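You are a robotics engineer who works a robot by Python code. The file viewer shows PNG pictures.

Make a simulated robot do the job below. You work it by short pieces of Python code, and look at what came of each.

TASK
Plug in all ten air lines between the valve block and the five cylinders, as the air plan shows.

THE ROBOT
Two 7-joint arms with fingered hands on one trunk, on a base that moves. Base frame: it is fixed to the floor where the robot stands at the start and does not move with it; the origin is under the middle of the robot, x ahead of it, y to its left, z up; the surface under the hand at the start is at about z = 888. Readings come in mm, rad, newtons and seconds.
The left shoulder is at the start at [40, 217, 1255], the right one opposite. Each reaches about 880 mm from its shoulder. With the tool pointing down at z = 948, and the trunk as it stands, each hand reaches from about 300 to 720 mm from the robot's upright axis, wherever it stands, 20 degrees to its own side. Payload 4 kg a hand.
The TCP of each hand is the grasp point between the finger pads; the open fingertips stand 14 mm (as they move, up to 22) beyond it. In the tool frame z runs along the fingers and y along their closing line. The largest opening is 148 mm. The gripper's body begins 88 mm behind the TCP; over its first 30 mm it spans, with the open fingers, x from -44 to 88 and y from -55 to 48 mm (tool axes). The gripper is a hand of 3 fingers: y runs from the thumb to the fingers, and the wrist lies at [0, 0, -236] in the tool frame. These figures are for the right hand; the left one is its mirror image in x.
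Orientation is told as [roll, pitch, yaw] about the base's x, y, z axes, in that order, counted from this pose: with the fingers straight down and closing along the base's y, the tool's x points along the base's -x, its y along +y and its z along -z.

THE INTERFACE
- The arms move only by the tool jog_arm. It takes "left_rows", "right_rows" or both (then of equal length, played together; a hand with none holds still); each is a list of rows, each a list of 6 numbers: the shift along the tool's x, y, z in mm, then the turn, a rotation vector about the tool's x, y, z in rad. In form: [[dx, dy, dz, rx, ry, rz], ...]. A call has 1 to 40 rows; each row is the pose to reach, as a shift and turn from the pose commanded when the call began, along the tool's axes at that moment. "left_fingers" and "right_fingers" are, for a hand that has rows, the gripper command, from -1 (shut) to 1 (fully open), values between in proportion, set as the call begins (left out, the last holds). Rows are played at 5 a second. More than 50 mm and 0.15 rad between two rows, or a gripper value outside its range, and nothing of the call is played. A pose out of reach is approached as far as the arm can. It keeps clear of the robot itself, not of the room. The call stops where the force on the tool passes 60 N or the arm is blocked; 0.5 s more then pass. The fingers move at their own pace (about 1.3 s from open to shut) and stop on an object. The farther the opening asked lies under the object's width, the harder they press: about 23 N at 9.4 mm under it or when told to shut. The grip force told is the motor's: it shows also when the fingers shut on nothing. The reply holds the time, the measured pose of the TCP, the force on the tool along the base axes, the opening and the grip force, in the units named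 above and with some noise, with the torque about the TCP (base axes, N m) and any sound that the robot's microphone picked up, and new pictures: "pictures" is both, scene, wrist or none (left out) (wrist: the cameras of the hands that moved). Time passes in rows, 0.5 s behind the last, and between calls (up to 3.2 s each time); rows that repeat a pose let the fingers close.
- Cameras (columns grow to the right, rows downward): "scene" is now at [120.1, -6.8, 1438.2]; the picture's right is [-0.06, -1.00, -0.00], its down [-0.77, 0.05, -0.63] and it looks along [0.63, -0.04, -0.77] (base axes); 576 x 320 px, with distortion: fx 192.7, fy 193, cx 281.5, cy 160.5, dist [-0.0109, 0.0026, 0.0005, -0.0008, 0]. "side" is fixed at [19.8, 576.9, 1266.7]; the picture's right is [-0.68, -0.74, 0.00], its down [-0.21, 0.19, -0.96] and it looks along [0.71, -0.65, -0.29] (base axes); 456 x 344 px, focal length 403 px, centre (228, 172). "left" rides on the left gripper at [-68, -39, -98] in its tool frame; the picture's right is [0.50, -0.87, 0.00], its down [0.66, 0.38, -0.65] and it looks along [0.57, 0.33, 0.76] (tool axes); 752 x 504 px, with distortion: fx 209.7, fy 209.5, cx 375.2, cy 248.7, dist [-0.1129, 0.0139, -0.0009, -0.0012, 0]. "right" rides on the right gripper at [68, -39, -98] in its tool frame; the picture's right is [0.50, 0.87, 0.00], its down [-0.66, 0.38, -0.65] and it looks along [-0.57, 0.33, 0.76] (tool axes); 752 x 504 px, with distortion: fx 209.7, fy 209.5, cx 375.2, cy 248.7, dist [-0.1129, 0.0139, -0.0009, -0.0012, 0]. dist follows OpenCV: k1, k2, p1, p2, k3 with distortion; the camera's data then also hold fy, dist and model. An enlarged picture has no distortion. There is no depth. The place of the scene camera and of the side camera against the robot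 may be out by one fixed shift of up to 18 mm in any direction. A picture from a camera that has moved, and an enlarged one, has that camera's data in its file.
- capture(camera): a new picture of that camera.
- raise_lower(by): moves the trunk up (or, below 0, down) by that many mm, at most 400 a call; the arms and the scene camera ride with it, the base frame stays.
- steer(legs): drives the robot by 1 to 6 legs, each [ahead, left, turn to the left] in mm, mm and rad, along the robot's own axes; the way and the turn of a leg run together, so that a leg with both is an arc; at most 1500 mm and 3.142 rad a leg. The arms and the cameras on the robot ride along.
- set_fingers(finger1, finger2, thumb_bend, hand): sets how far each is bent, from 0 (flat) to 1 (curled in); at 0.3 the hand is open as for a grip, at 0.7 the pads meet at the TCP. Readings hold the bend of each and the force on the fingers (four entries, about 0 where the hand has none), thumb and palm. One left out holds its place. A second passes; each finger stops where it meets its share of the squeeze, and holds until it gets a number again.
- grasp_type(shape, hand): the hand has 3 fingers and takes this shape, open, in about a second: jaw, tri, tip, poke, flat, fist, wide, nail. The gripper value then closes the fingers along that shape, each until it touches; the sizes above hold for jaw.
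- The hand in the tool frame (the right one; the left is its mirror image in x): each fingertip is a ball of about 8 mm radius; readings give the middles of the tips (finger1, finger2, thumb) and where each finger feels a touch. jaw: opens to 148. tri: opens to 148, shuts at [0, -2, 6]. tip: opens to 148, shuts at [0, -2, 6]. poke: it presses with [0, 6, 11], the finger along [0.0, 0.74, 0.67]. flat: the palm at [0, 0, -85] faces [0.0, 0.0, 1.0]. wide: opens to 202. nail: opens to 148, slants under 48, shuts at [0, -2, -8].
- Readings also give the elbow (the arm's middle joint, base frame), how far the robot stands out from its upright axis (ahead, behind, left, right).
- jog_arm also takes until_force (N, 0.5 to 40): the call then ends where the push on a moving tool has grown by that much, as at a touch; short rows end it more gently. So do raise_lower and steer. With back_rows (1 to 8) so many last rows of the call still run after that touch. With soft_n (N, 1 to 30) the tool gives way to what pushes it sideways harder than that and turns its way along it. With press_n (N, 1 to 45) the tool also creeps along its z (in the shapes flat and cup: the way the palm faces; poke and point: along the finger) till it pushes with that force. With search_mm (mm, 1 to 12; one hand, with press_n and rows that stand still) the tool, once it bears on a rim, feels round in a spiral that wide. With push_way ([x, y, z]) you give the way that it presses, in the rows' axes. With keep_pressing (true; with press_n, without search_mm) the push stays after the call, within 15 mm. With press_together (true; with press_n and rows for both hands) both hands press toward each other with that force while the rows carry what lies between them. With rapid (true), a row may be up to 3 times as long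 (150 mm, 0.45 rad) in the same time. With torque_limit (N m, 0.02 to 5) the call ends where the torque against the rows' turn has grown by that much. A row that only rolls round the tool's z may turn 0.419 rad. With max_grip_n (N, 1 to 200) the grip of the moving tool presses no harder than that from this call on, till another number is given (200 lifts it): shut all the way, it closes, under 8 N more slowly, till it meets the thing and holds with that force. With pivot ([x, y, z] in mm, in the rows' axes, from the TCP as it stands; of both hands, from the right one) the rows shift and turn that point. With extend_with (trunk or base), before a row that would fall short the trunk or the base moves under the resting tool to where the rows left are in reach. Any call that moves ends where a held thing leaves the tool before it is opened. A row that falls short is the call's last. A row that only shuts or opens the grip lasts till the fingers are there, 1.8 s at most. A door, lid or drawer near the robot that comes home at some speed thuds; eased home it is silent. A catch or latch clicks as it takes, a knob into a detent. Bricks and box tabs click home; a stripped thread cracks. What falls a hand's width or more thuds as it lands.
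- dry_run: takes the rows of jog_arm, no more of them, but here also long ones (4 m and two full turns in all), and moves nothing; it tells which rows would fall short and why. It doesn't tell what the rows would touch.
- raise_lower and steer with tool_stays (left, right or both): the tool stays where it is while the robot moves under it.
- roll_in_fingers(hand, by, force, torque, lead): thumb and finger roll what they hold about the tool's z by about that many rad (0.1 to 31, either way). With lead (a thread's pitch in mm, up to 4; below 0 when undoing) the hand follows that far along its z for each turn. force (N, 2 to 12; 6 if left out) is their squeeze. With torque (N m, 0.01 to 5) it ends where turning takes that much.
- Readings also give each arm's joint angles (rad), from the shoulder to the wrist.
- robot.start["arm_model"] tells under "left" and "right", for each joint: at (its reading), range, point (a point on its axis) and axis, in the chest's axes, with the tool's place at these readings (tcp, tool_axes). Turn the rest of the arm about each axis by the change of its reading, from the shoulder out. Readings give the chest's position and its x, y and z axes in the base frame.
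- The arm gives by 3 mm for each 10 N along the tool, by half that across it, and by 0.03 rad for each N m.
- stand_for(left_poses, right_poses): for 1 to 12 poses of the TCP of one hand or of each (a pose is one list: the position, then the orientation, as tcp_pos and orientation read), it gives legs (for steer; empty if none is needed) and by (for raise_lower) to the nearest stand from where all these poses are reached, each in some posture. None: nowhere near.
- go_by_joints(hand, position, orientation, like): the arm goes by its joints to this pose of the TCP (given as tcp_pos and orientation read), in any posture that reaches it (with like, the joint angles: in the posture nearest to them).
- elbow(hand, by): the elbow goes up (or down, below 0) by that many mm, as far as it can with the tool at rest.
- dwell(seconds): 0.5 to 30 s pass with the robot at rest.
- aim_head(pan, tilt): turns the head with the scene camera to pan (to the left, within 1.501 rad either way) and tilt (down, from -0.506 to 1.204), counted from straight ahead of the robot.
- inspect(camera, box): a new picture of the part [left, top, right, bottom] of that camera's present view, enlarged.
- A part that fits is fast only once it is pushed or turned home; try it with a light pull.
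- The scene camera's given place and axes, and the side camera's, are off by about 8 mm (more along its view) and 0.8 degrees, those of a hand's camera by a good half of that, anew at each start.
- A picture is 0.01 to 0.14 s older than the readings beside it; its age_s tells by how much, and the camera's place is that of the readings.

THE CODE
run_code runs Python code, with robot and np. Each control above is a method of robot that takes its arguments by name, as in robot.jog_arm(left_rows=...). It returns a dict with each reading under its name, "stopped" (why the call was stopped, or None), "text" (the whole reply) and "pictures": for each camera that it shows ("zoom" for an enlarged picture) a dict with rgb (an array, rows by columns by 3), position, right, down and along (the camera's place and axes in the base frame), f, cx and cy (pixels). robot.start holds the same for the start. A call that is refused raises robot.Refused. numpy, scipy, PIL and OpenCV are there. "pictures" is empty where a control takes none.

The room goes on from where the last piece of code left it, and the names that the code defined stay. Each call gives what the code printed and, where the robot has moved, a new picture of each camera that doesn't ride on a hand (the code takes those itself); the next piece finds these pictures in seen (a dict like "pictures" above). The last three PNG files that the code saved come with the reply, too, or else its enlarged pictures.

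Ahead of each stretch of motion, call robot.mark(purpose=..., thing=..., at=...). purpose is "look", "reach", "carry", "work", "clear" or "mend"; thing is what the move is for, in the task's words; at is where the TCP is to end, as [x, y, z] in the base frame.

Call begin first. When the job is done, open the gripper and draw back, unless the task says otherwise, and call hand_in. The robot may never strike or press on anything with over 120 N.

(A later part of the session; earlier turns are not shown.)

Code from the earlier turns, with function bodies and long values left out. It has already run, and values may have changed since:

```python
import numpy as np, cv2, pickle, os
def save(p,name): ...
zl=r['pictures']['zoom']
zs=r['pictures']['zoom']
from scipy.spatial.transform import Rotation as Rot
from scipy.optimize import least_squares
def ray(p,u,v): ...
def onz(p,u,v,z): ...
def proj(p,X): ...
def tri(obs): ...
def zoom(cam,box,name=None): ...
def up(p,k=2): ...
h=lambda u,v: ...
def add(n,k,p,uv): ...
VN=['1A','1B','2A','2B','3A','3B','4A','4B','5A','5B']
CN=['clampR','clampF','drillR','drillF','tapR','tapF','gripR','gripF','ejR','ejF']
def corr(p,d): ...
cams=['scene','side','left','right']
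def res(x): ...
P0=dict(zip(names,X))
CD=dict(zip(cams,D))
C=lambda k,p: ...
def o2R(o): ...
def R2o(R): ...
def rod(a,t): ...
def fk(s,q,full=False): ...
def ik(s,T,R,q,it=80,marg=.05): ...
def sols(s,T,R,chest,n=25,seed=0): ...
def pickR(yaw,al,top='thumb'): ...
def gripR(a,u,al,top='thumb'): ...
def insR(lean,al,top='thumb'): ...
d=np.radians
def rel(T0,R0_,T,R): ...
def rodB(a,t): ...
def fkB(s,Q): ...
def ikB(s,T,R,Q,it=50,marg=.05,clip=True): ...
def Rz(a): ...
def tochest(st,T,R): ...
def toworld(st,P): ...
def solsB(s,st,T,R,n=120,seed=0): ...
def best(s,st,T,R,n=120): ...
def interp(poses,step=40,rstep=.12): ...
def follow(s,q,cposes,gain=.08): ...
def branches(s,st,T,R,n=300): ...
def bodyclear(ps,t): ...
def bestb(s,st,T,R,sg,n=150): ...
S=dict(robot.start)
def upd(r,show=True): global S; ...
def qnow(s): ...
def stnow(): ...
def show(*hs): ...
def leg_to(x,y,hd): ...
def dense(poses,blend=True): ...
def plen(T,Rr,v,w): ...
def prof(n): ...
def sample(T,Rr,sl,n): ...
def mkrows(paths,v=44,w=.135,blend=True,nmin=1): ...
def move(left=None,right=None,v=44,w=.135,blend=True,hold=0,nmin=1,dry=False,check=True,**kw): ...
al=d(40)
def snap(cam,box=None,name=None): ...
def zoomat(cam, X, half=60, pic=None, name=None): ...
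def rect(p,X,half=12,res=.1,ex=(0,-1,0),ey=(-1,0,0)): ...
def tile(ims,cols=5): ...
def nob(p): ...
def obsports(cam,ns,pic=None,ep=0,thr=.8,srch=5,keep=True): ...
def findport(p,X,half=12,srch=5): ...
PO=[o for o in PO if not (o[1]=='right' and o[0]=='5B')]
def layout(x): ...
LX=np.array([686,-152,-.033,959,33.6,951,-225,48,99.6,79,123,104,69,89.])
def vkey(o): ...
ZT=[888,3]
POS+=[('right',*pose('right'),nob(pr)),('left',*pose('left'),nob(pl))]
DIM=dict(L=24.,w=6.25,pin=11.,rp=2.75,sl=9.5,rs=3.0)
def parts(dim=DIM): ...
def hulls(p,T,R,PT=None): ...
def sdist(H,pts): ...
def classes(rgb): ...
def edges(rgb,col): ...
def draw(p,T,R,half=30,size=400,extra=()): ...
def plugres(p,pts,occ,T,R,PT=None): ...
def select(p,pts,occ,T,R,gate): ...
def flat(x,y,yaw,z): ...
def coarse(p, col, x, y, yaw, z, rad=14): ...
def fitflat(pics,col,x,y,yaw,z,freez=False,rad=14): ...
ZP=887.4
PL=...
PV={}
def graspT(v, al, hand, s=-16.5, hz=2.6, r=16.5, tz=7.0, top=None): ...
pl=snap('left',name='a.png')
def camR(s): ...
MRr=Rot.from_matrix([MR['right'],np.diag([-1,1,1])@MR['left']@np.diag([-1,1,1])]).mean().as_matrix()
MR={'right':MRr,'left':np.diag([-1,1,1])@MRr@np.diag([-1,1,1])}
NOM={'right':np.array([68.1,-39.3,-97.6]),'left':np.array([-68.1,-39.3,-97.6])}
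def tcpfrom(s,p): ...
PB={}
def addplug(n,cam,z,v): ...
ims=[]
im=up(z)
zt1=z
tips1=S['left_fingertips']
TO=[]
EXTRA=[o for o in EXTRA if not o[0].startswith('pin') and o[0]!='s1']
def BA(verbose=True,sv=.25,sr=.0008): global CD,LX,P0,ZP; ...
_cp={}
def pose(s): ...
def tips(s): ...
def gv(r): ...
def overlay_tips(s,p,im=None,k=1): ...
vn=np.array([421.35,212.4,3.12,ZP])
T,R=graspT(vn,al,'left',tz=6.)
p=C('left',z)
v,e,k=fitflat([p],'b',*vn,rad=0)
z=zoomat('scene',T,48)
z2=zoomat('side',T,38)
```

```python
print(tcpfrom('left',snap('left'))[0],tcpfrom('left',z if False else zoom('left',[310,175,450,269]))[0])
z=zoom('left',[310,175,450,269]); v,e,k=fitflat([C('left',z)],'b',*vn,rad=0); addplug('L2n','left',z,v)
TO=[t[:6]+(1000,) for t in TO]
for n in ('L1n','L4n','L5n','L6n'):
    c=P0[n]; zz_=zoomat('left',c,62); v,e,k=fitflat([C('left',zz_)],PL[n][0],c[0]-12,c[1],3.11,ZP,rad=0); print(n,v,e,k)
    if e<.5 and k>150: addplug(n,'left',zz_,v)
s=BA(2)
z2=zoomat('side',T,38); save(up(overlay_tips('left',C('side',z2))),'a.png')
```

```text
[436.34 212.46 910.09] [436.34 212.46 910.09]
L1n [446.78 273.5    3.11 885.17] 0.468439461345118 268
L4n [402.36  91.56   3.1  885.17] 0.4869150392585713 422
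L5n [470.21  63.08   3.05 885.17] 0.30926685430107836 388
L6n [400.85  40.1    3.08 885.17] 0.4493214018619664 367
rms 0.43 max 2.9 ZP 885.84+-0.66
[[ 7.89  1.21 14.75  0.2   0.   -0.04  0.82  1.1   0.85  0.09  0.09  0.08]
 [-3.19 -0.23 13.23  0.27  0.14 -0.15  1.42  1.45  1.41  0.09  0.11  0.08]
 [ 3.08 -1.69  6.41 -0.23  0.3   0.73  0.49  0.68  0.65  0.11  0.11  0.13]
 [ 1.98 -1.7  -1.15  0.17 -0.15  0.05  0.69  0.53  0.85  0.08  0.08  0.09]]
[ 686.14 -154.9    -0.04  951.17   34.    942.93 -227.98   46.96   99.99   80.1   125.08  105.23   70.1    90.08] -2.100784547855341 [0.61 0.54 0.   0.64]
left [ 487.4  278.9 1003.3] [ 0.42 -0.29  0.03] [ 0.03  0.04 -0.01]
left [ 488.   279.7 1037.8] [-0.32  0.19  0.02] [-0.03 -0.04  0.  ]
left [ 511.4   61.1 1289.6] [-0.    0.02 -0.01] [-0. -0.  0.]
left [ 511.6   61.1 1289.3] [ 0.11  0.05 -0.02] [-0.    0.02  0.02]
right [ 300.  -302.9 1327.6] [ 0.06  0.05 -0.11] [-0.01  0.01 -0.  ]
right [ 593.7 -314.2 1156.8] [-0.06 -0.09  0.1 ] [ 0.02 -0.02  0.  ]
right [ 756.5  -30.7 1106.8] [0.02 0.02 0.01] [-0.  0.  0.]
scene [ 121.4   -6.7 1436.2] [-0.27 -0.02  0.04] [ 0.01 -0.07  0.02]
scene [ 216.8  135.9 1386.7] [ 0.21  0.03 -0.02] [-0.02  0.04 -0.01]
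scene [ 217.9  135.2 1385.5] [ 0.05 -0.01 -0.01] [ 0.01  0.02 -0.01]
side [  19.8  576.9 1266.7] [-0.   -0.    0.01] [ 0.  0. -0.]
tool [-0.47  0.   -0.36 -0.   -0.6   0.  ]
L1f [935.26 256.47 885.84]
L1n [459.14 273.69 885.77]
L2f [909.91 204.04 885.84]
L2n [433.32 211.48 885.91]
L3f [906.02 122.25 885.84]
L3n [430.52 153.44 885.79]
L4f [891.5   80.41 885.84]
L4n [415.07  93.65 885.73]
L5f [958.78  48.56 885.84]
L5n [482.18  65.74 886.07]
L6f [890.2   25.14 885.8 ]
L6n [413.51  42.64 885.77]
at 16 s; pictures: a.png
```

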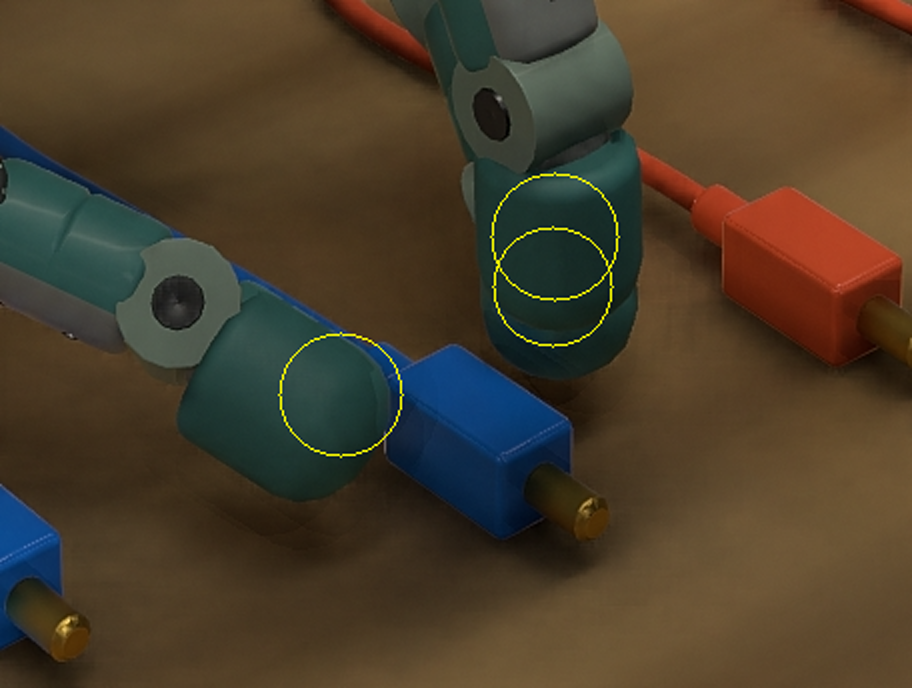

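```python
vn=np.array([421.3,211.4,3.12,ZP])
T,R=graspT(vn,al,'left',tz=6.)
T0_,_=pose('left')
rows=[rel(*pose('left'),[T[0],T[1],z_],R) for z_ in np.arange(T0_[2]-2.5,T[2]-4.1,-2.)]
r=upd(robot.jog_arm(left_rows=[[float(x) for x in q] for q in rows],until_force=3)); show('left'); print(pose('left')[0],tips('left'))
print(r['text'])
z=zoom('left',[310,175,450,269]); p=C('left',z); v,e,k=fitflat([p],'b',*vn,rad=0); print(v,e,k)
z2=zoomat('side',T,38); save(up(overlay_tips('left',C('side',z2))),'a.png'); save(overlay_tips('left',p),'b.png')
```

```text
STOPPED: stopped in row 6 (left hand): the force on the tool changed by as much as was asked; the commanded pose now lies on the row's line, as far along as the tool got
left T [436.  212.2 901.5] F [0.6, 0.5, 1.5] tq [0.0, -0.05, -0.05] w 26.1 gf 0.1 q [ 1.34  0.03 -1.68  1.22 -2.01  2.46  1.07]
   tips [[-18.5, 11.3, 5.8], [17.4, 10.7, 6.1], [-0.1, -20.5, 6.3]] ff [0.1, 0.0, 0.0, 0.0, 0.8, 0.0] bend [0.63, 0.63, 0.63] [('left_touch', [None, None, [5.0, -22.7, 14.7]])]
t 17.7 base [98.1, 109.0, 0.284] 1201.0
[436.75 211.38 901.66] [[418.28 211.23 914.4 ]
 [438.05 193.37 890.34]
 [438.91 229.13 889.82]]
clock: 17.7
left_tcp_pos: [436.0, 212.2, 901.5]
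left_orientation: [0.53, -0.721, 2.396]
left_ft_force: [0.6, 0.5, 1.5]
left_wrist_torque: [0.0, -0.05, -0.05]
left_grip_width: 26.1
left_gripper_force: 0.1
left_shape: jaw
left_bend: [0.63, 0.63, 0.63]
left_finger forces: [0.1, 0.0, 0.0, 0.0, 0.8, 0.0]
left_fingertips: [[-18.5, 11.3, 5.8], [17.4, 10.7, 6.1], [-0.1, -20.5, 6.3]]
left_touch: [-, -, [5.0, -22.7, 14.7]]
left_joint angles: [1.339, 0.033, -1.682, 1.218, -2.012, 2.459, 1.066]
left_elbow: [423.7, 410.4, 1114.3]
right_tcp_pos: [805.8, 38.8, 1013.8]
right_orientation: [-0.872, -0.001, 1.572]
right_ft_force: [-0.6, 0.7, -0.3]
right_wrist_torque: [-0.01, -0.01, -0.01]
right_grip_width: 148.0
right_gripper_force: 0.1
right_shape: jaw
right_bend: [0.3, 0.3, 0.3]
right_finger forces: [0.1, 0.0, 0.0, 0.1, 0.0, 0.0]
right_fingertips: [[71.3, 40.9, 6.2], [-71.3, 41.0, 6.4], [0.1, -82.9, 6.0]]
right_joint angles: [1.276, 0.726, -1.251, 1.843, 1.115, -1.826, -1.272]
right_elbow: [529.7, -223.1, 1127.7]
left joints allow a turn about the tool's z of: [4.014, -2.094]
trunk travel left (down, up): [-373.0, 132.0]
robot x, y, heading: [98.1, 109.0, 0.284]
stands out: [728.0, 276.0, 276.0, 513.0]
chest position: [105.9, 109.6, 1201.0]
chest axes: [[0.9614, 0.275, -0.005], [-0.275, 0.9614, 0.0014], [0.0052, 0.0, 1.0]]
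head pan, tilt: [-0.065, 0.88]
stopped in row 6 (left hand): the force on the tool changed by as much as was asked; the commanded pose now lies on the row's line, as far along as the tool got
[421.47 211.9    3.11 885.84] 0.31346954459119314 261
at 18 s; pictures: scene, side, a.png, b.png
```

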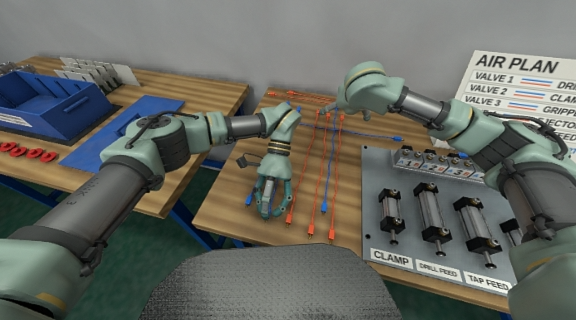

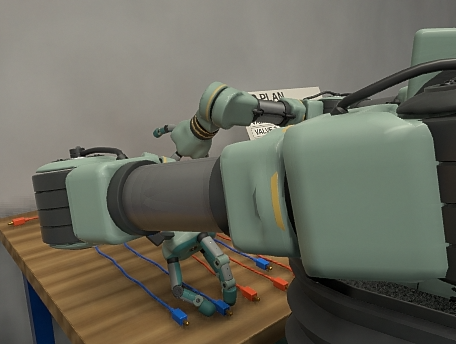

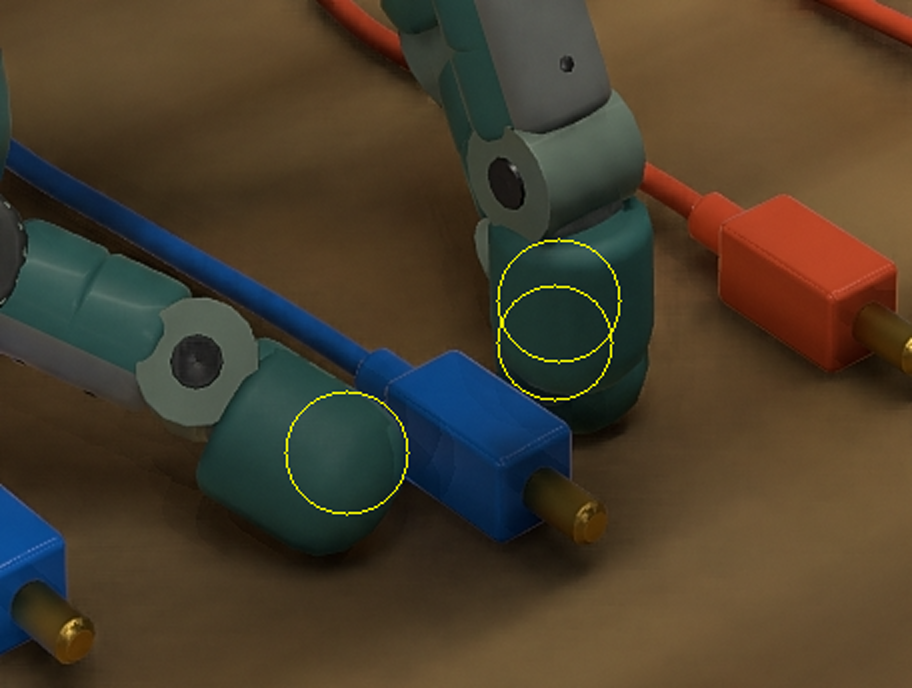

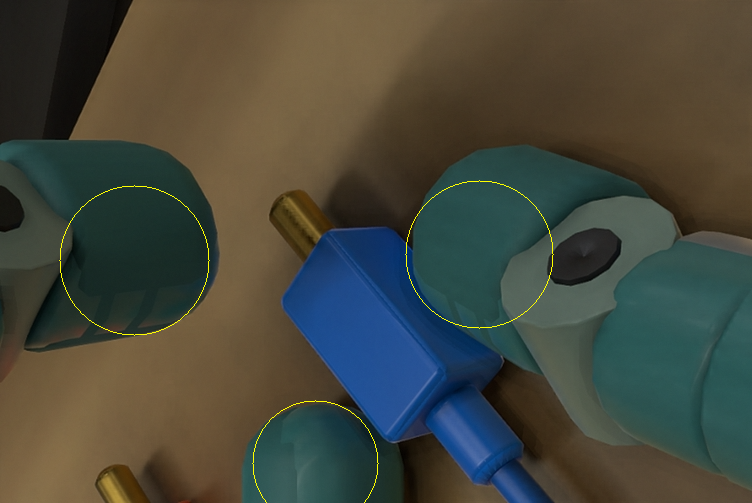

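```python
def jog(s,wd,**kw):
    # rows given as world shifts from the commanded pose
    T,R=pose(s); rows=[[float(x) for x in R.T@np.array(w_,float)]+[0.,0.,0.] for w_ in wd]
    return upd(robot.jog_arm(**{s+'_rows':rows},**kw))
r=jog('left',[[0,0,-1.3]]); show('left')
r=jog('left',[[0,0,-.6]]*4,left_fingers=-1); show('left'); print(pose('left')[0],tips('left'))
z=zoom('left',[310,175,450,269]); p=C('left',z); v,e,k=fitflat([p],'b',*vn,rad=0); print(v,e,k)
z2=zoomat('side',T,38); save(up(overlay_tips('left',C('side',z2))),'a.png'); save(overlay_tips('left',p),'b.png')
```

```text
left T [436.3 212.3 901.6] F [-0.9, 0.2, 3.2] tq [0.06, 0.05, 0.03] w 25.3 gf 0.1 q [ 1.34  0.03 -1.68  1.21 -2.01  2.46  1.06]
   tips [[-18.5, 11.3, 5.8], [17.4, 10.7, 6.1], [-0.1, -20.5, 6.3]] ff [0.1, 0.0, 0.0, 0.0, 3.3, 0.0] bend [0.63, 0.63, 0.63] [('left_touch', [None, None, [5.8, -22.8, 15.2]])]
t 18.1 base [98.1, 109.0, 0.284] 1201.1
left T [435.  210.5 900.6] F [-2.8, 0.0, 4.8] tq [0.01, 0.1, 0.01] w 10.3 gf 22.3 q [ 1.34  0.03 -1.69  1.21 -2.01  2.46  1.06]
   tips [[-1.9, 0.8, 3.0], [10.6, 7.9, 5.3], [0.1, -12.9, 4.9]] ff [19.7, 18.6, 0.1, 0.1, 19.4, 0.0] bend [0.73, 0.68, 0.66] [('left_touch', [[1.0, 1.1, 11.1], [6.8, 4.0, 4.9], [2.2, -8.0, 5.1]])]
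t 19.9 base [98.0, 109.0, 0.284] 1202.4
[434.07 210.32 901.06] [[430.46 210.65 900.7 ]
 [433.12 198.19 893.66]
 [434.75 221.42 892.88]]
[417.73 210.56   2.97 885.84] 0.50685694943649 293
at 20 s; pictures: scene, side, a.png, b.png
```

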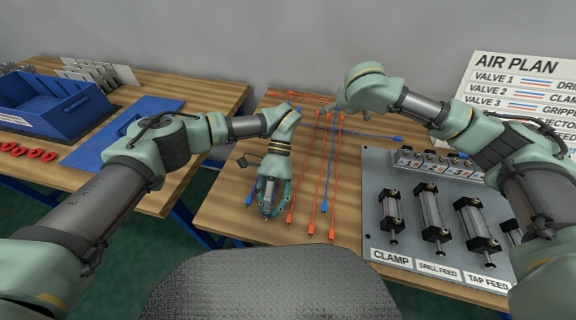

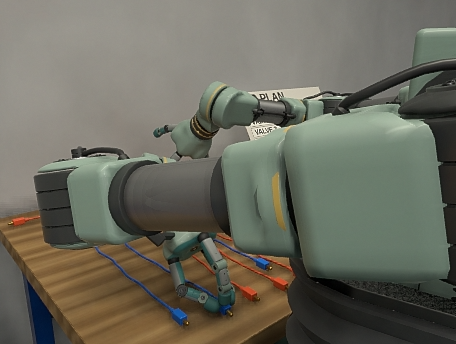

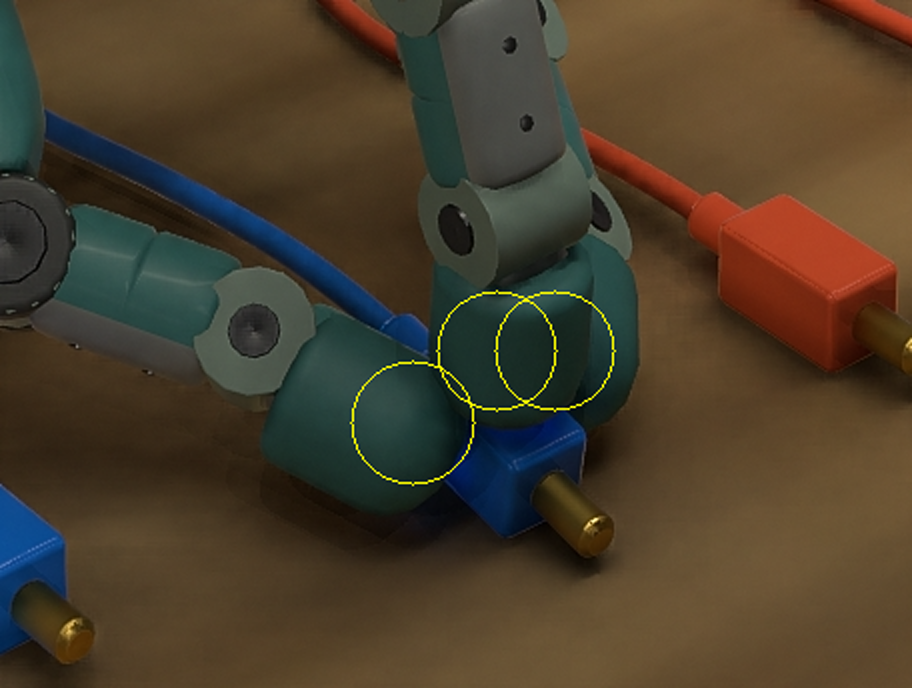

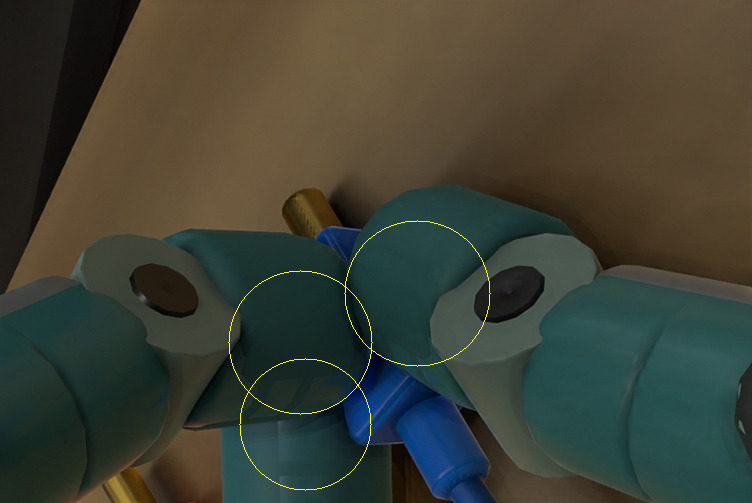

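```python
def touchw(s):
    T,R=pose(s); return [None if t is None else (T+R@np.array(t)).round(1).tolist() for t in S.get(s+'_touch',[])]
robot.mark(purpose='mend',thing='near plug of the first blue line',at=[435,211,897])
r=upd(robot.set_fingers(hand='left',finger1=.645,finger2=.645,thumb_bend=.645)); show('left'); print(pose('left')[0],tips('left'),touchw('left'))
z=zoom('left',[310,175,450,269]); p=C('left',z); z2=zoomat('side',T,38)
v,e,k=fitflat([p,C('side',z2)],'b',418,211,3.1,ZP,rad=0); print(v,e,k)
save(np.hstack([draw(p,*flat(*v),size=400),draw(C('side',z2),*flat(*v),size=400)]),'a.png')
```

```text
left T [434.7 210.5 899.3] F [-0.6, -0.7, -0.9] tq [0.01, 0.01, -0.01] w 12.0 gf 0.0 q [ 1.33  0.03 -1.68  1.21 -2.01  2.46  1.06]
   tips [[-14.7, 9.1, 5.6], [16.1, 11.1, 5.0], [0.1, -12.9, 4.9]] ff [0.1, 0.0, 0.0, 0.0, 0.0, 0.0] bend [0.65, 0.64, 0.66] []
t 21.2 base [98.1, 109.0, 0.284] 1202.2
[435.61 211.19 899.34] [[420.13 210.97 908.86]
 [436.88 193.5  889.7 ]
 [436.35 222.3  891.19]] []
[420.24 209.06   3.11 886.06] 0.4259599741698759 570
at 21 s; pictures: scene, side, a.png
```

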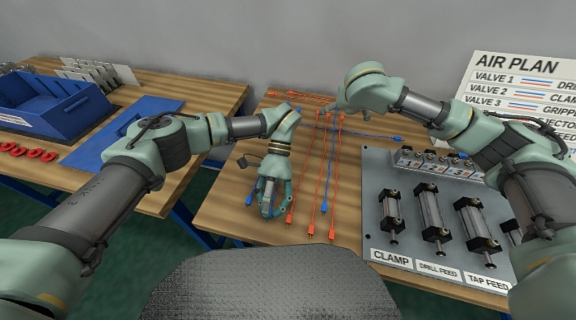

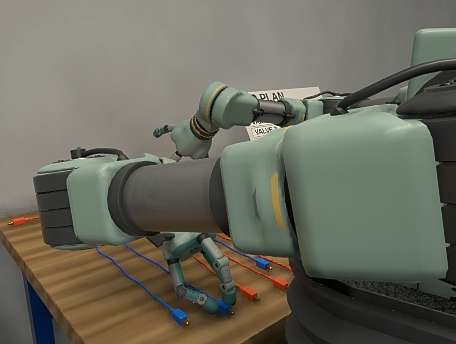

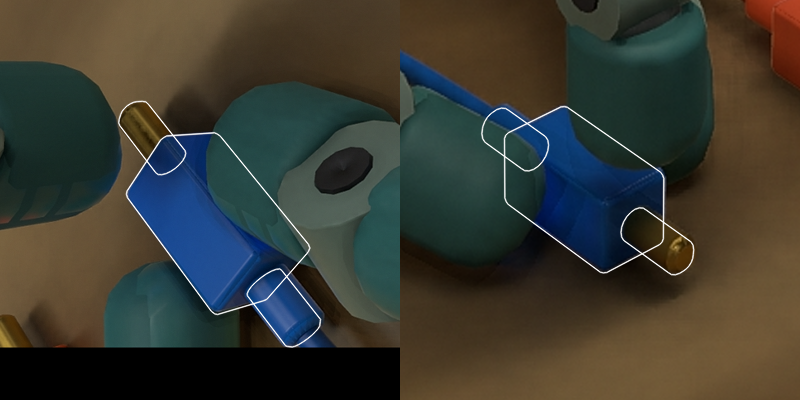

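```python
R=pickR(3.11,al,'p'); T=np.array([436.0,208.6,897.6])
r=move(left=[(T,R)],left_fingers=gv(17.5),v=3,nmin=2,check=False); show('left'); print(pose('left')[0],tips('left'),touchw('left'))
r=upd(robot.set_fingers(hand='left',finger2=.74,thumb_bend=.74)); show('left'); print(pose('left')[0],tips('left'),touchw('left'))
z=zoom('left',[310,175,450,269]); p=C('left',z); z2=zoomat('side',T,38)
v,e,k=fitflat([p,C('side',z2)],'b',420,209,3.1,ZP,rad=0); print(v,e,k)
save(np.hstack([draw(p,*flat(*v),size=400),draw(C('side',z2),*flat(*v),size=400)]),'a.png')
```

```text
left T [436.1 209.3 899.4] F [0.4, 1.0, 3.4] tq [0.05, 0.02, 0.0] w 20.0 gf 0.0 q [ 1.34  0.01 -1.7   1.19 -2.01  2.47  1.04]
   tips [[-14.7, 9.1, 5.6], [15.2, 9.0, 6.0], [-0.3, -16.1, 5.2]] ff [0.0, 0.0, 0.0, 0.0, 3.7, 0.0] bend [0.65, 0.65, 0.65] [('left_touch', [None, None, [4.8, -17.8, 13.8]])]
t 22.2 base [98.0, 109.0, 0.284] 1202.3
[437.42 208.56 901.4 ] [[422.06 208.5  911.1 ]
 [437.89 193.13 890.91]
 [438.84 222.6  892.07]] [None, None, [435.6, 221.6, 882.5]]
left T [436.7 209.2 899.1] F [0.1, -0.6, 3.1] tq [-0.03, 0.02, 0.0] w 10.5 gf 10.7 q [ 1.34  0.02 -1.7   1.19 -2.01  2.46  1.04]
   tips [[-14.7, 9.1, 5.6], [9.1, 10.1, 5.4], [0.6, -11.9, 7.3]] ff [0.1, 9.7, 0.1, 0.0, 12.2, 0.0] bend [0.65, 0.67, 0.69] [('left_touch', [None, [7.1, 4.5, 5.9], [1.6, -8.1, 8.1]])]
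t 23.3 base [98.1, 109.0, 0.284] 1202.3
[437.84 207.66 898.36] [[422.48 207.6  908.06]
 [435.11 194.43 892.75]
 [436.66 217.69 888.7 ]] [None, [435.6, 200.3, 891.6], [435.3, 213.9, 889.0]]
[418.3  206.24   3.06 886.57] 1.0005488802075 562
at 23 s; pictures: scene, side, a.png
```

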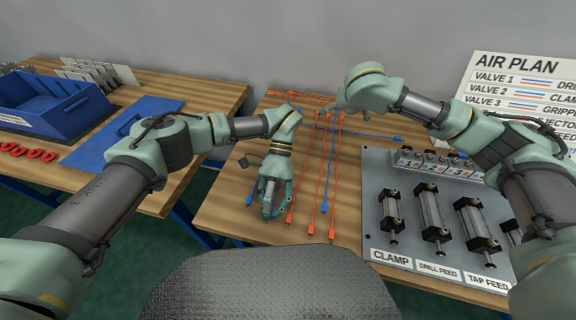

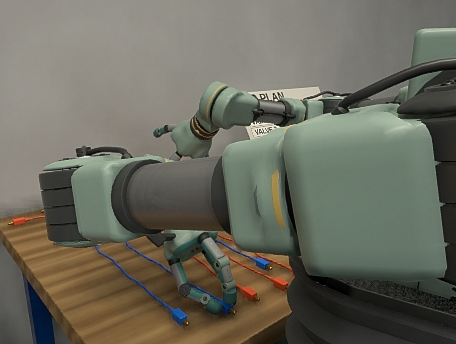

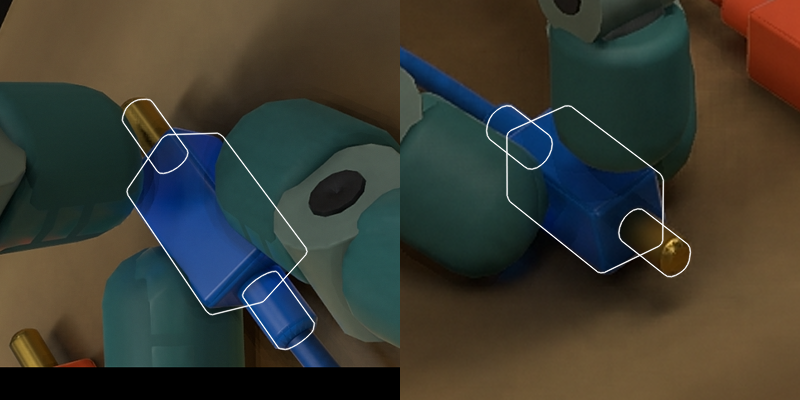

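```python
robot.mark(purpose='carry',thing='near plug of the first blue line',at=[437,208,925])
r=jog('left',[[0,0,4],[1,0,11],[3,0,20],[4,0,27],[4,0,27]]); show('left'); print(pose('left')[0],tips('left'),touchw('left'))
T,R=pose('left')
z=zoom('left',[320,185,446,269]); p=C('left',z); z2=zoomat('side',T,38); z3=zoomat('scene',T,48)
save(up(z),'a.png'); save(np.hstack([up(z2)[24:664],up(z3)[:,250:900]]),'b.png')
```

```text
left T [441.2 208.5 926.3] F [-0.2, 0.5, 0.5] tq [-0.01, -0.05, 0.03] w 10.9 gf 8.6 q [ 1.39  0.02 -1.69  1.21 -1.98  2.5   1.04]
   tips [[-14.7, 9.1, 5.6], [9.1, 10.1, 5.4], [0.6, -11.9, 7.3]] ff [0.0, 8.6, 0.0, 0.1, 8.6, 0.0] bend [0.65, 0.67, 0.69] [('left_touch', [None, [6.5, 4.9, 5.7], [1.7, -7.0, 7.7]])]
t 24.6 base [98.1, 109.0, 0.284] 1202.3
[441.41 208.62 925.88] [[426.01 208.53 935.54]
 [438.71 195.38 920.26]
 [440.24 218.65 916.23]] [None, [438.9, 201.2, 919.8], [438.8, 213.9, 917.1]]
at 25 s; pictures: scene, side, a.png, b.png
```

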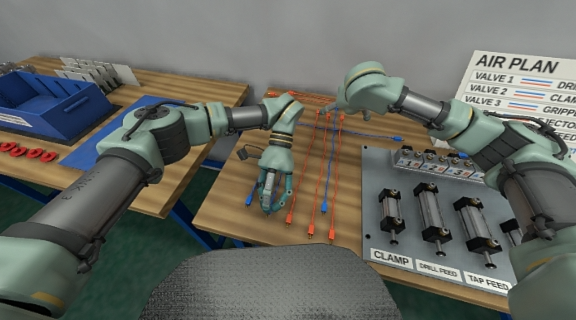

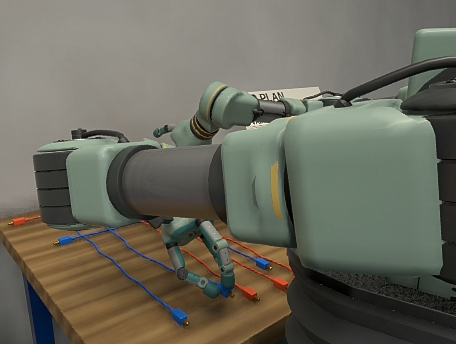

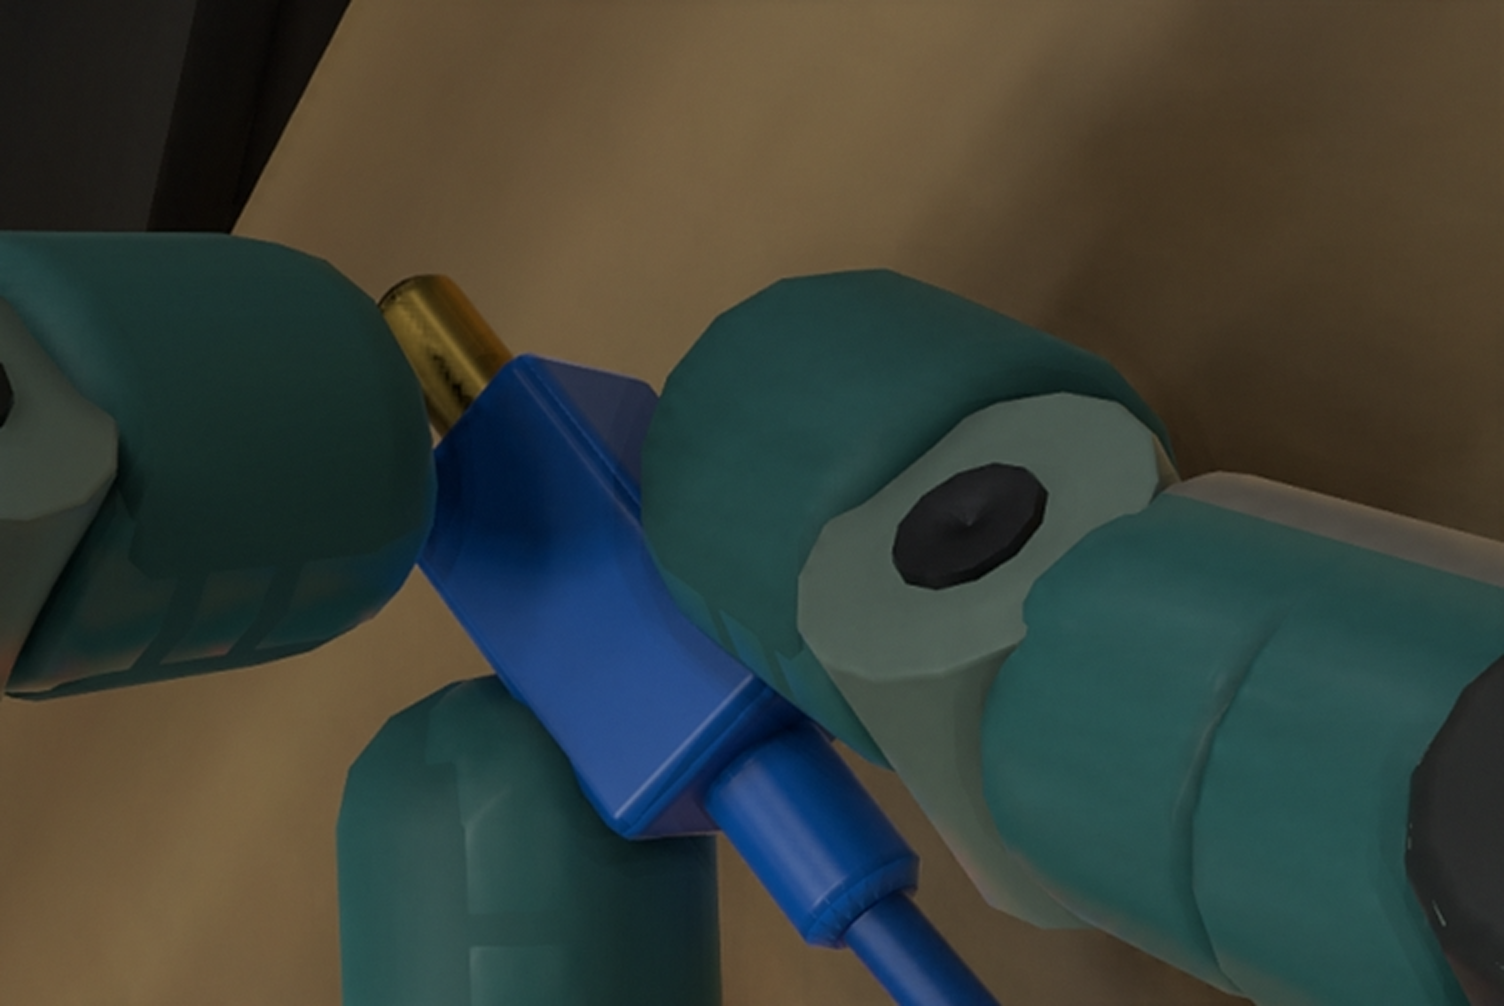

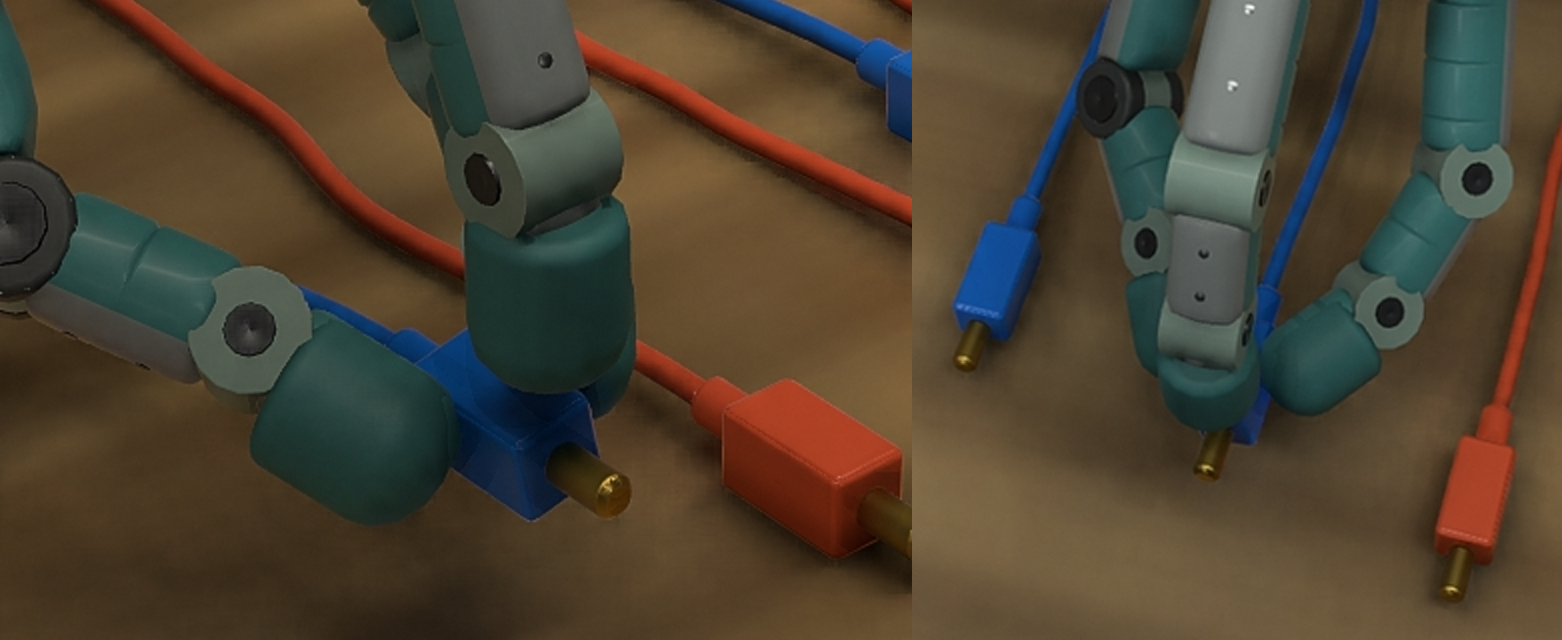

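```python
DIM.update(w=6.45,rs=3.2,sl=9.8); PARTS=parts(DIM)
from scipy.ndimage import map_coordinates
def pinedges(p,T,R,rng_mm,cl):
    H=hulls(p,T,R); sc_=p['f']/((T-p['position'])@p['along']); A=H[2]; B=np.roll(A,-1,0); c=A.mean(0); P=[];N=[]
    for a,b in zip(A,B):
        Ln=np.linalg.norm(b-a); n=np.array([b[1]-a[1],a[0]-b[0]])/max(Ln,1e-9); n*=np.sign(n@(a-c))
        k=max(1,int(Ln/sc_/.35))
        if Ln/sc_<.25: continue
        for t in (np.arange(k)+.5)/k: P.append(a+t*(b-a)); N.append(n)
    P=np.array(P);N=np.array(N); k=sdist(H[0],P)/sc_>.7; P=P[k];N=N[k]
    if not len(P): return np.zeros((0,2)),np.zeros(0,bool)
    lab=cv2.GaussianBlur(cv2.cvtColor(p['rgb'],cv2.COLOR_RGB2LAB).astype(np.float32),(0,0),1.0); lab[...,1:]*=2.2
    tt=np.arange(-rng_mm*sc_,rng_mm*sc_+.1,.5); Q=P[:,None]+tt[None,:,None]*N[:,None]
    v=np.stack([map_coordinates(lab[...,k],[Q[...,1],Q[...,0]],order=1,mode='nearest') for k in range(3)],2)
    g=np.linalg.norm(v[:,4:]-v[:,:-4],axis=2); g*=np.exp(-.5*(tt[2:-2]/(rng_mm*sc_))**2); j=g.argmax(1)+2; E=Q[np.arange(len(P)),j]
    f=lambda X:map_coordinates(cl['f'],[X[:,1],X[:,0]],order=1,mode='nearest')>0
    ok=(g.max(1)>7)&~f(E-N*.8*sc_)&~f(P-N*.8*sc_); return E[ok],f(E+N*.6*sc_)[ok]
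def fit6(pics,col,T,R,prior=None,gates=(5,2.5,1.2,.8),offs=1.5):
    # pics: corrected cameras; the first one is taken as it is, the others may be shifted a little
    E=[(p,)+edges(p['rgb'],col) for p in pics]; n=len(pics); x=np.zeros(6+3*(n-1)); T=np.array(T,float)
    def get(x,i): return T+x[:3]+(x[3+3*i:6+3*i] if i else 0),R@Rot.from_rotvec(x[3:6]).as_matrix()
    for gi,gate in enumerate(gates):
        Sx=[(p,)+select(p,pts,occ,*get(x,i),gate)+(pinedges(p,*get(x,i),min(gate,1.3),cl) if gi>0 else (np.zeros((0,2)),np.zeros(0,bool))) for i,(p,pts,occ,cl) in enumerate(E)]
        def f(x):
            r=[]
            for i,(p,a,b,pe,po) in enumerate(Sx):
                Tt,Rr=get(x,i); sc_=p['f']/((Tt-p['position'])@p['along']); w_=min(1,sc_/6)
                if len(a): r.append(plugres(p,a,b,Tt,Rr)*w_)
                if len(pe): dd=sdist(hulls(p,Tt,Rr)[2],pe)/sc_; r.append(np.where(po,np.maximum(dd,0),dd)*1.5*w_)
            r.append(x[6:]/offs*.5); r.append(x[:3]*.03); r.append(x[3:6]*.5)
            if prior: r.append(prior(*get(x,0)))
            return np.concatenate(r)
        s=least_squares(f,x,loss='soft_l1',f_scale=.2,x_scale=np.r_[1,1,1,.05,.05,.05,np.ones(3*(n-1))]); x=s.x
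    ims=[draw(p,*get(x,i),half=26) for i,p in enumerate(pics)]
    return get(x,0),float(np.sqrt(np.mean(s.fun**2))),ims,x[6:]
T,R=pose('left'); tw=np.array([t for t in touchw('left') if t is not None]).mean(0)
(Tp,Rp),e,ims,of=fit6([C('left',z),C('side',z2),C('scene',z3)],'b',tw+[-16,0,-2],Rz(np.pi)@Rot.from_rotvec([0,-.15,0]).as_matrix())
print(Tp,Rp,e,of, 'alpha',np.degrees(np.arccos(Rp[:,0]@R[:,2]))); print([(Rp.T@(np.array(t)-Tp)) for t in touchw('left') if t is not None])
(Tp1,Rp1),e,ims1,of=fit6([C('left',z)],'b',Tp,Rp); print(Tp1,Rp1[:,0],e)
save(tile(ims+ims1,4),'a.png')
```

```text
[422.1  207.19 914.11] [[-1.   -0.04 -0.01]
 [ 0.04 -0.97  0.22]
 [-0.01  0.22  0.97]] 0.21118649575005882 [ 0.49 -0.12 -0.    0.45  0.42  0.12] alpha 39.095744408309685
[array([-17.11,   6.39,   4.11]), array([-16.46,  -6.58,   4.33])]
[423.58 207.84 914.76] [-0.99 -0.04 -0.14] 0.18941991934097108
at 25 s; pictures: a.png
```

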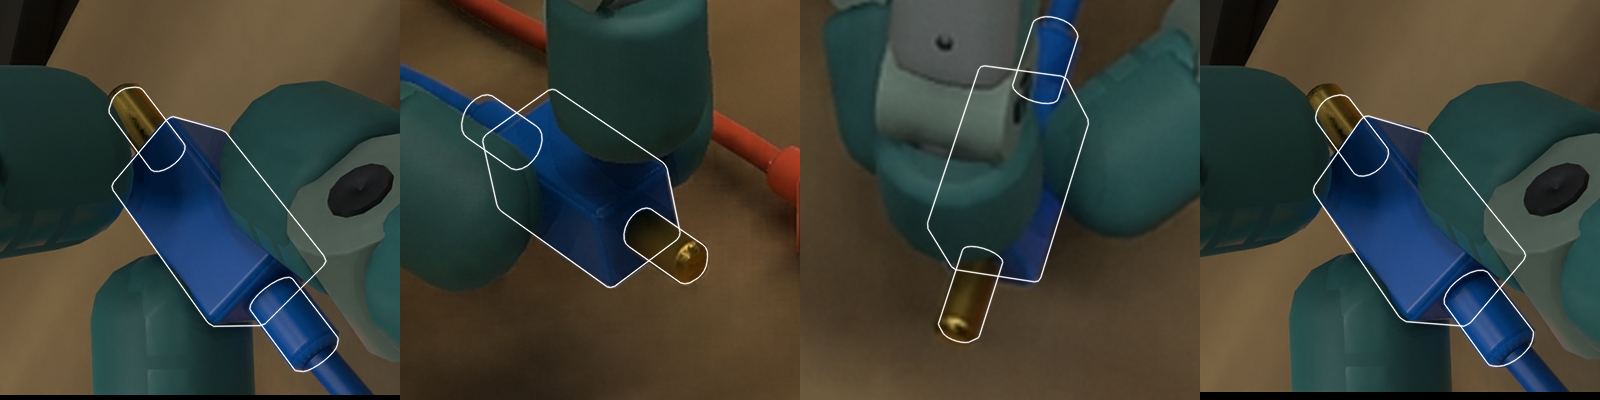

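```python
def inhand(s,Tp,Rp):
    T,R=pose(s); return R.T@(Tp-T),R.T@Rp
HELD={'left':inhand('left',Tp,Rp)}
def segd(p1,q1,p2,q2):
    t=np.linspace(0,1,12)[:,None]; A=p1+(q1-p1)*t; B=p2+(q2-p2)*t
    return np.linalg.norm(A[:,None]-B,axis=2).min()
def handgap(PS):
    n=len(list(PS.values())[0]); P={s:PS.get(s,[pose(s)]*n) for s in ('left','right')}
    return np.array([segd(a[0],a[0]-250*a[1][:,2],b[0],b[0]-250*b[1][:,2]) for a,b in zip(P['left'],P['right'])]).round()
vf=np.array([921.9,204.0,-0.0,ZP]); Tf,Rf=graspT(vf,al,'right',tz=5.2,r=13.2,hz=3.5); print(Tf)
TLw=np.array([565,290,1000.]); RLw=insR(d(105),al,'p')
TRn,RRn=pose('right')
path=dict(left=[(TLw,RLw)],right=[([860,70,985],Rf),(Tf+[-8,-15,50],Rf),(Tf+[0,0,16],Rf)])
rows,PS=mkrows(path); print(handgap(PS))
robot.mark(purpose='reach',thing='far plug of the first blue line',at=[float(x) for x in Tf])
r=move(**path,right_fingers=gv(19.5),hold=1); show()
z=zoom('right',[310,175,450,269]); p=C('right',z); v,e,k=fitflat([p],'b',*vf,rad=0); print(v,e,k,pose('right')[0],tips('right'))
save(np.hstack([draw(p,*flat(*v),size=503),overlay_tips('right',p)]),'a.png'); snap('left',name='b.png');
```

```text
[905.66 204.   897.74]
[173. 170. 168. 173. 183. 195. 205. 213. 219. 222. 222. 219. 212. 203. 193. 188.]
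left T [565.5 290.  998.9] F [-0.4, -0.2, -0.6] tq [0.01, -0.05, -0.01] w 10.9 gf 9.0 q [ 1.19  0.63 -1.07  1.79 -1.91  1.51  0.06]
   tips [[-14.7, 9.1, 5.6], [9.1, 10.1, 5.4], [0.6, -11.9, 7.3]] ff [0.0, 8.4, 0.0, 0.0, 8.6, 0.0] bend [0.65, 0.67, 0.69] [('left_touch', [None, [7.8, 4.8, 6.0], [1.9, -6.4, 7.1]])]
right T [905.8 205.2 913.5] F [-0.5, -0.6, -0.2] tq [-0.02, 0.0, 0.0] w 23.5 gf 0.1 q [ 1.26  0.12 -1.35  0.82  0.76 -1.24 -1.59]
   tips [[17.0, 9.6, 6.1], [-17.5, 10.3, 6.1], [0.4, -20.1, 5.4]] ff [0.0, 0.0, 0.1, 0.0, 0.0, 0.0] bend [0.64, 0.64, 0.63] []
t 29.5 base [98.1, 109.0, 0.284] 1205.9
[927.26 204.67   0.14 885.84] 0.263055652290094 342 [907.4  205.31 912.41] [[905.93 188.29 901.15]
 [905.42 222.79 900.58]
 [924.45 204.95 924.34]]
at 30 s; pictures: scene, side, a.png, b.png
```

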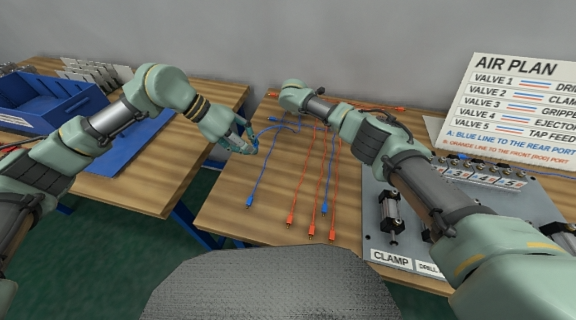

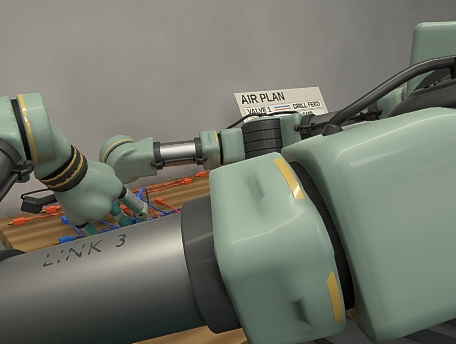

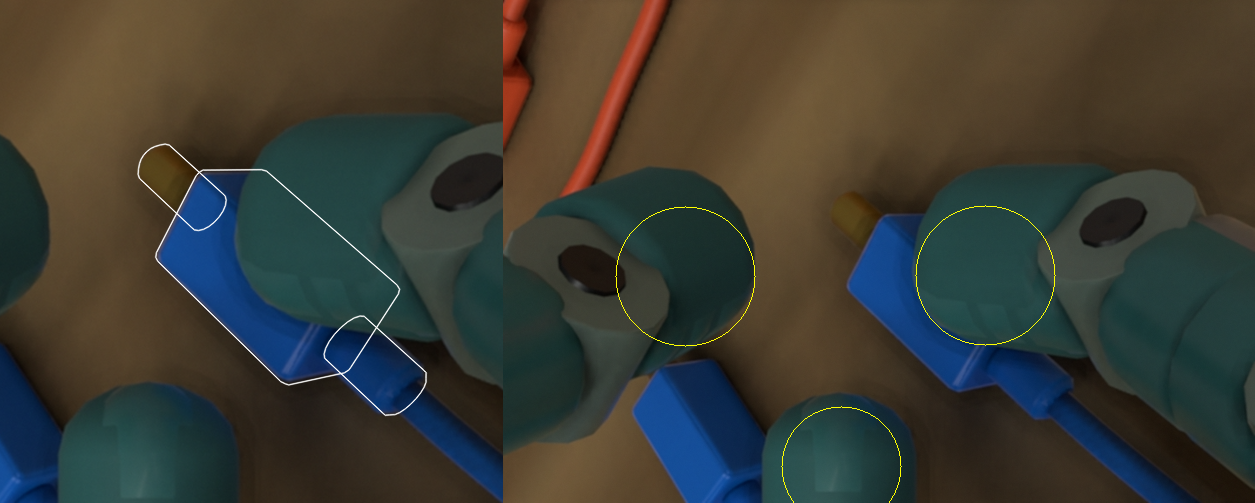

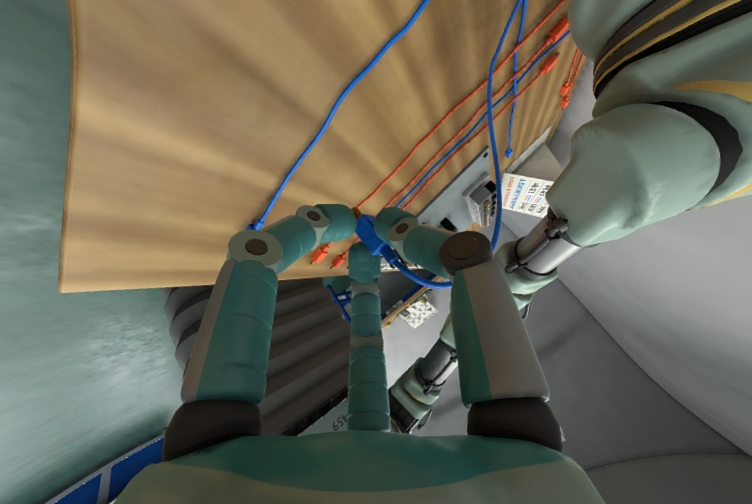

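```python
_cp={}
def pose(s):
    k=(S['clock'],s)
    if k not in _cp:
        Tc,Rc=tcpfrom(s,robot.capture(camera=s)['pictures'][s]); Tr,Rr=np.array(S[s+'_tcp_pos'],float),o2R(S[s+'_orientation'])
        _cp[k]=((Tc+Tr)/2,Rot.from_matrix([Rc,Rr]).mean().as_matrix())
    return _cp[k]
def HC(s,z):
    # hand camera, placed by the averaged pose and the fitted mount
    T,R=pose(s); q=dict(z); q['position']=T+R@NOM[s]; q['right'],q['down'],q['along']=(R@MR[s]).T
    return corr(q,CD[s])
BOX=[320,185,446,269]
zh=zoom('left',BOX); T,R=pose('left'); Th,Rh=HELD['left']; iml=draw(HC('left',zh),T+R@Th,R@Rh,half=26)
p=HC('right',z); v,e,k=fitflat([p],'b',*v,rad=0); print(v,e)
Tf,Rf=graspT(v,al,'right',tz=5.2,r=13.2,hz=3.5); Tf[2]=896.8
r=move(right=[(Tf+[0,0,9],Rf),(Tf,Rf)],right_fingers=gv(17.8),v=8,check=False); show('right'); print(pose('right')[0],tips('right'),touchw('right'))
z=zoom('right',BOX); p=HC('right',z); v,e,k=fitflat([p],'b',*v,rad=0); print(v,e,Rz(-v[2])@(tips('right')[:2].mean(0)-v[[0,1,3]]))
save(np.hstack([iml,draw(p,*flat(*v))]),'a.png')
```

```text
[926.73 204.96   0.14 885.83] 0.24265170153065724
right T [910.  203.  899.3] F [0.9, -0.4, 4.0] tq [-0.05, -0.01, 0.03] w 19.6 gf 0.1 q [ 1.24  0.18 -1.37  0.85  0.77 -1.09 -1.74]
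   tips [[15.6, 8.8, 5.7], [-16.0, 7.8, 5.4], [-0.5, -17.0, 5.4]] ff [2.2, 2.2, 0.0, 0.0, 0.0, 0.0] bend [0.65, 0.65, 0.65] [('right_touch', [[19.4, 15.7, 10.6], [-17.6, 15.0, 10.5], None])]
t 30.9 base [98.0, 109.0, 0.284] 1205.9
[910.37 202.73 899.31] [[911.11 187.04 888.98]
 [907.4  218.43 889.78]
 [925.26 205.24 908.82]] [[910.9, 183.1, 880.6], [906.5, 219.9, 881.0], None]
[929.91 206.47   0.16 885.83] 0.3863467019241474 [-20.99  -0.31   3.55]
at 31 s; pictures: scene, side, a.png
```

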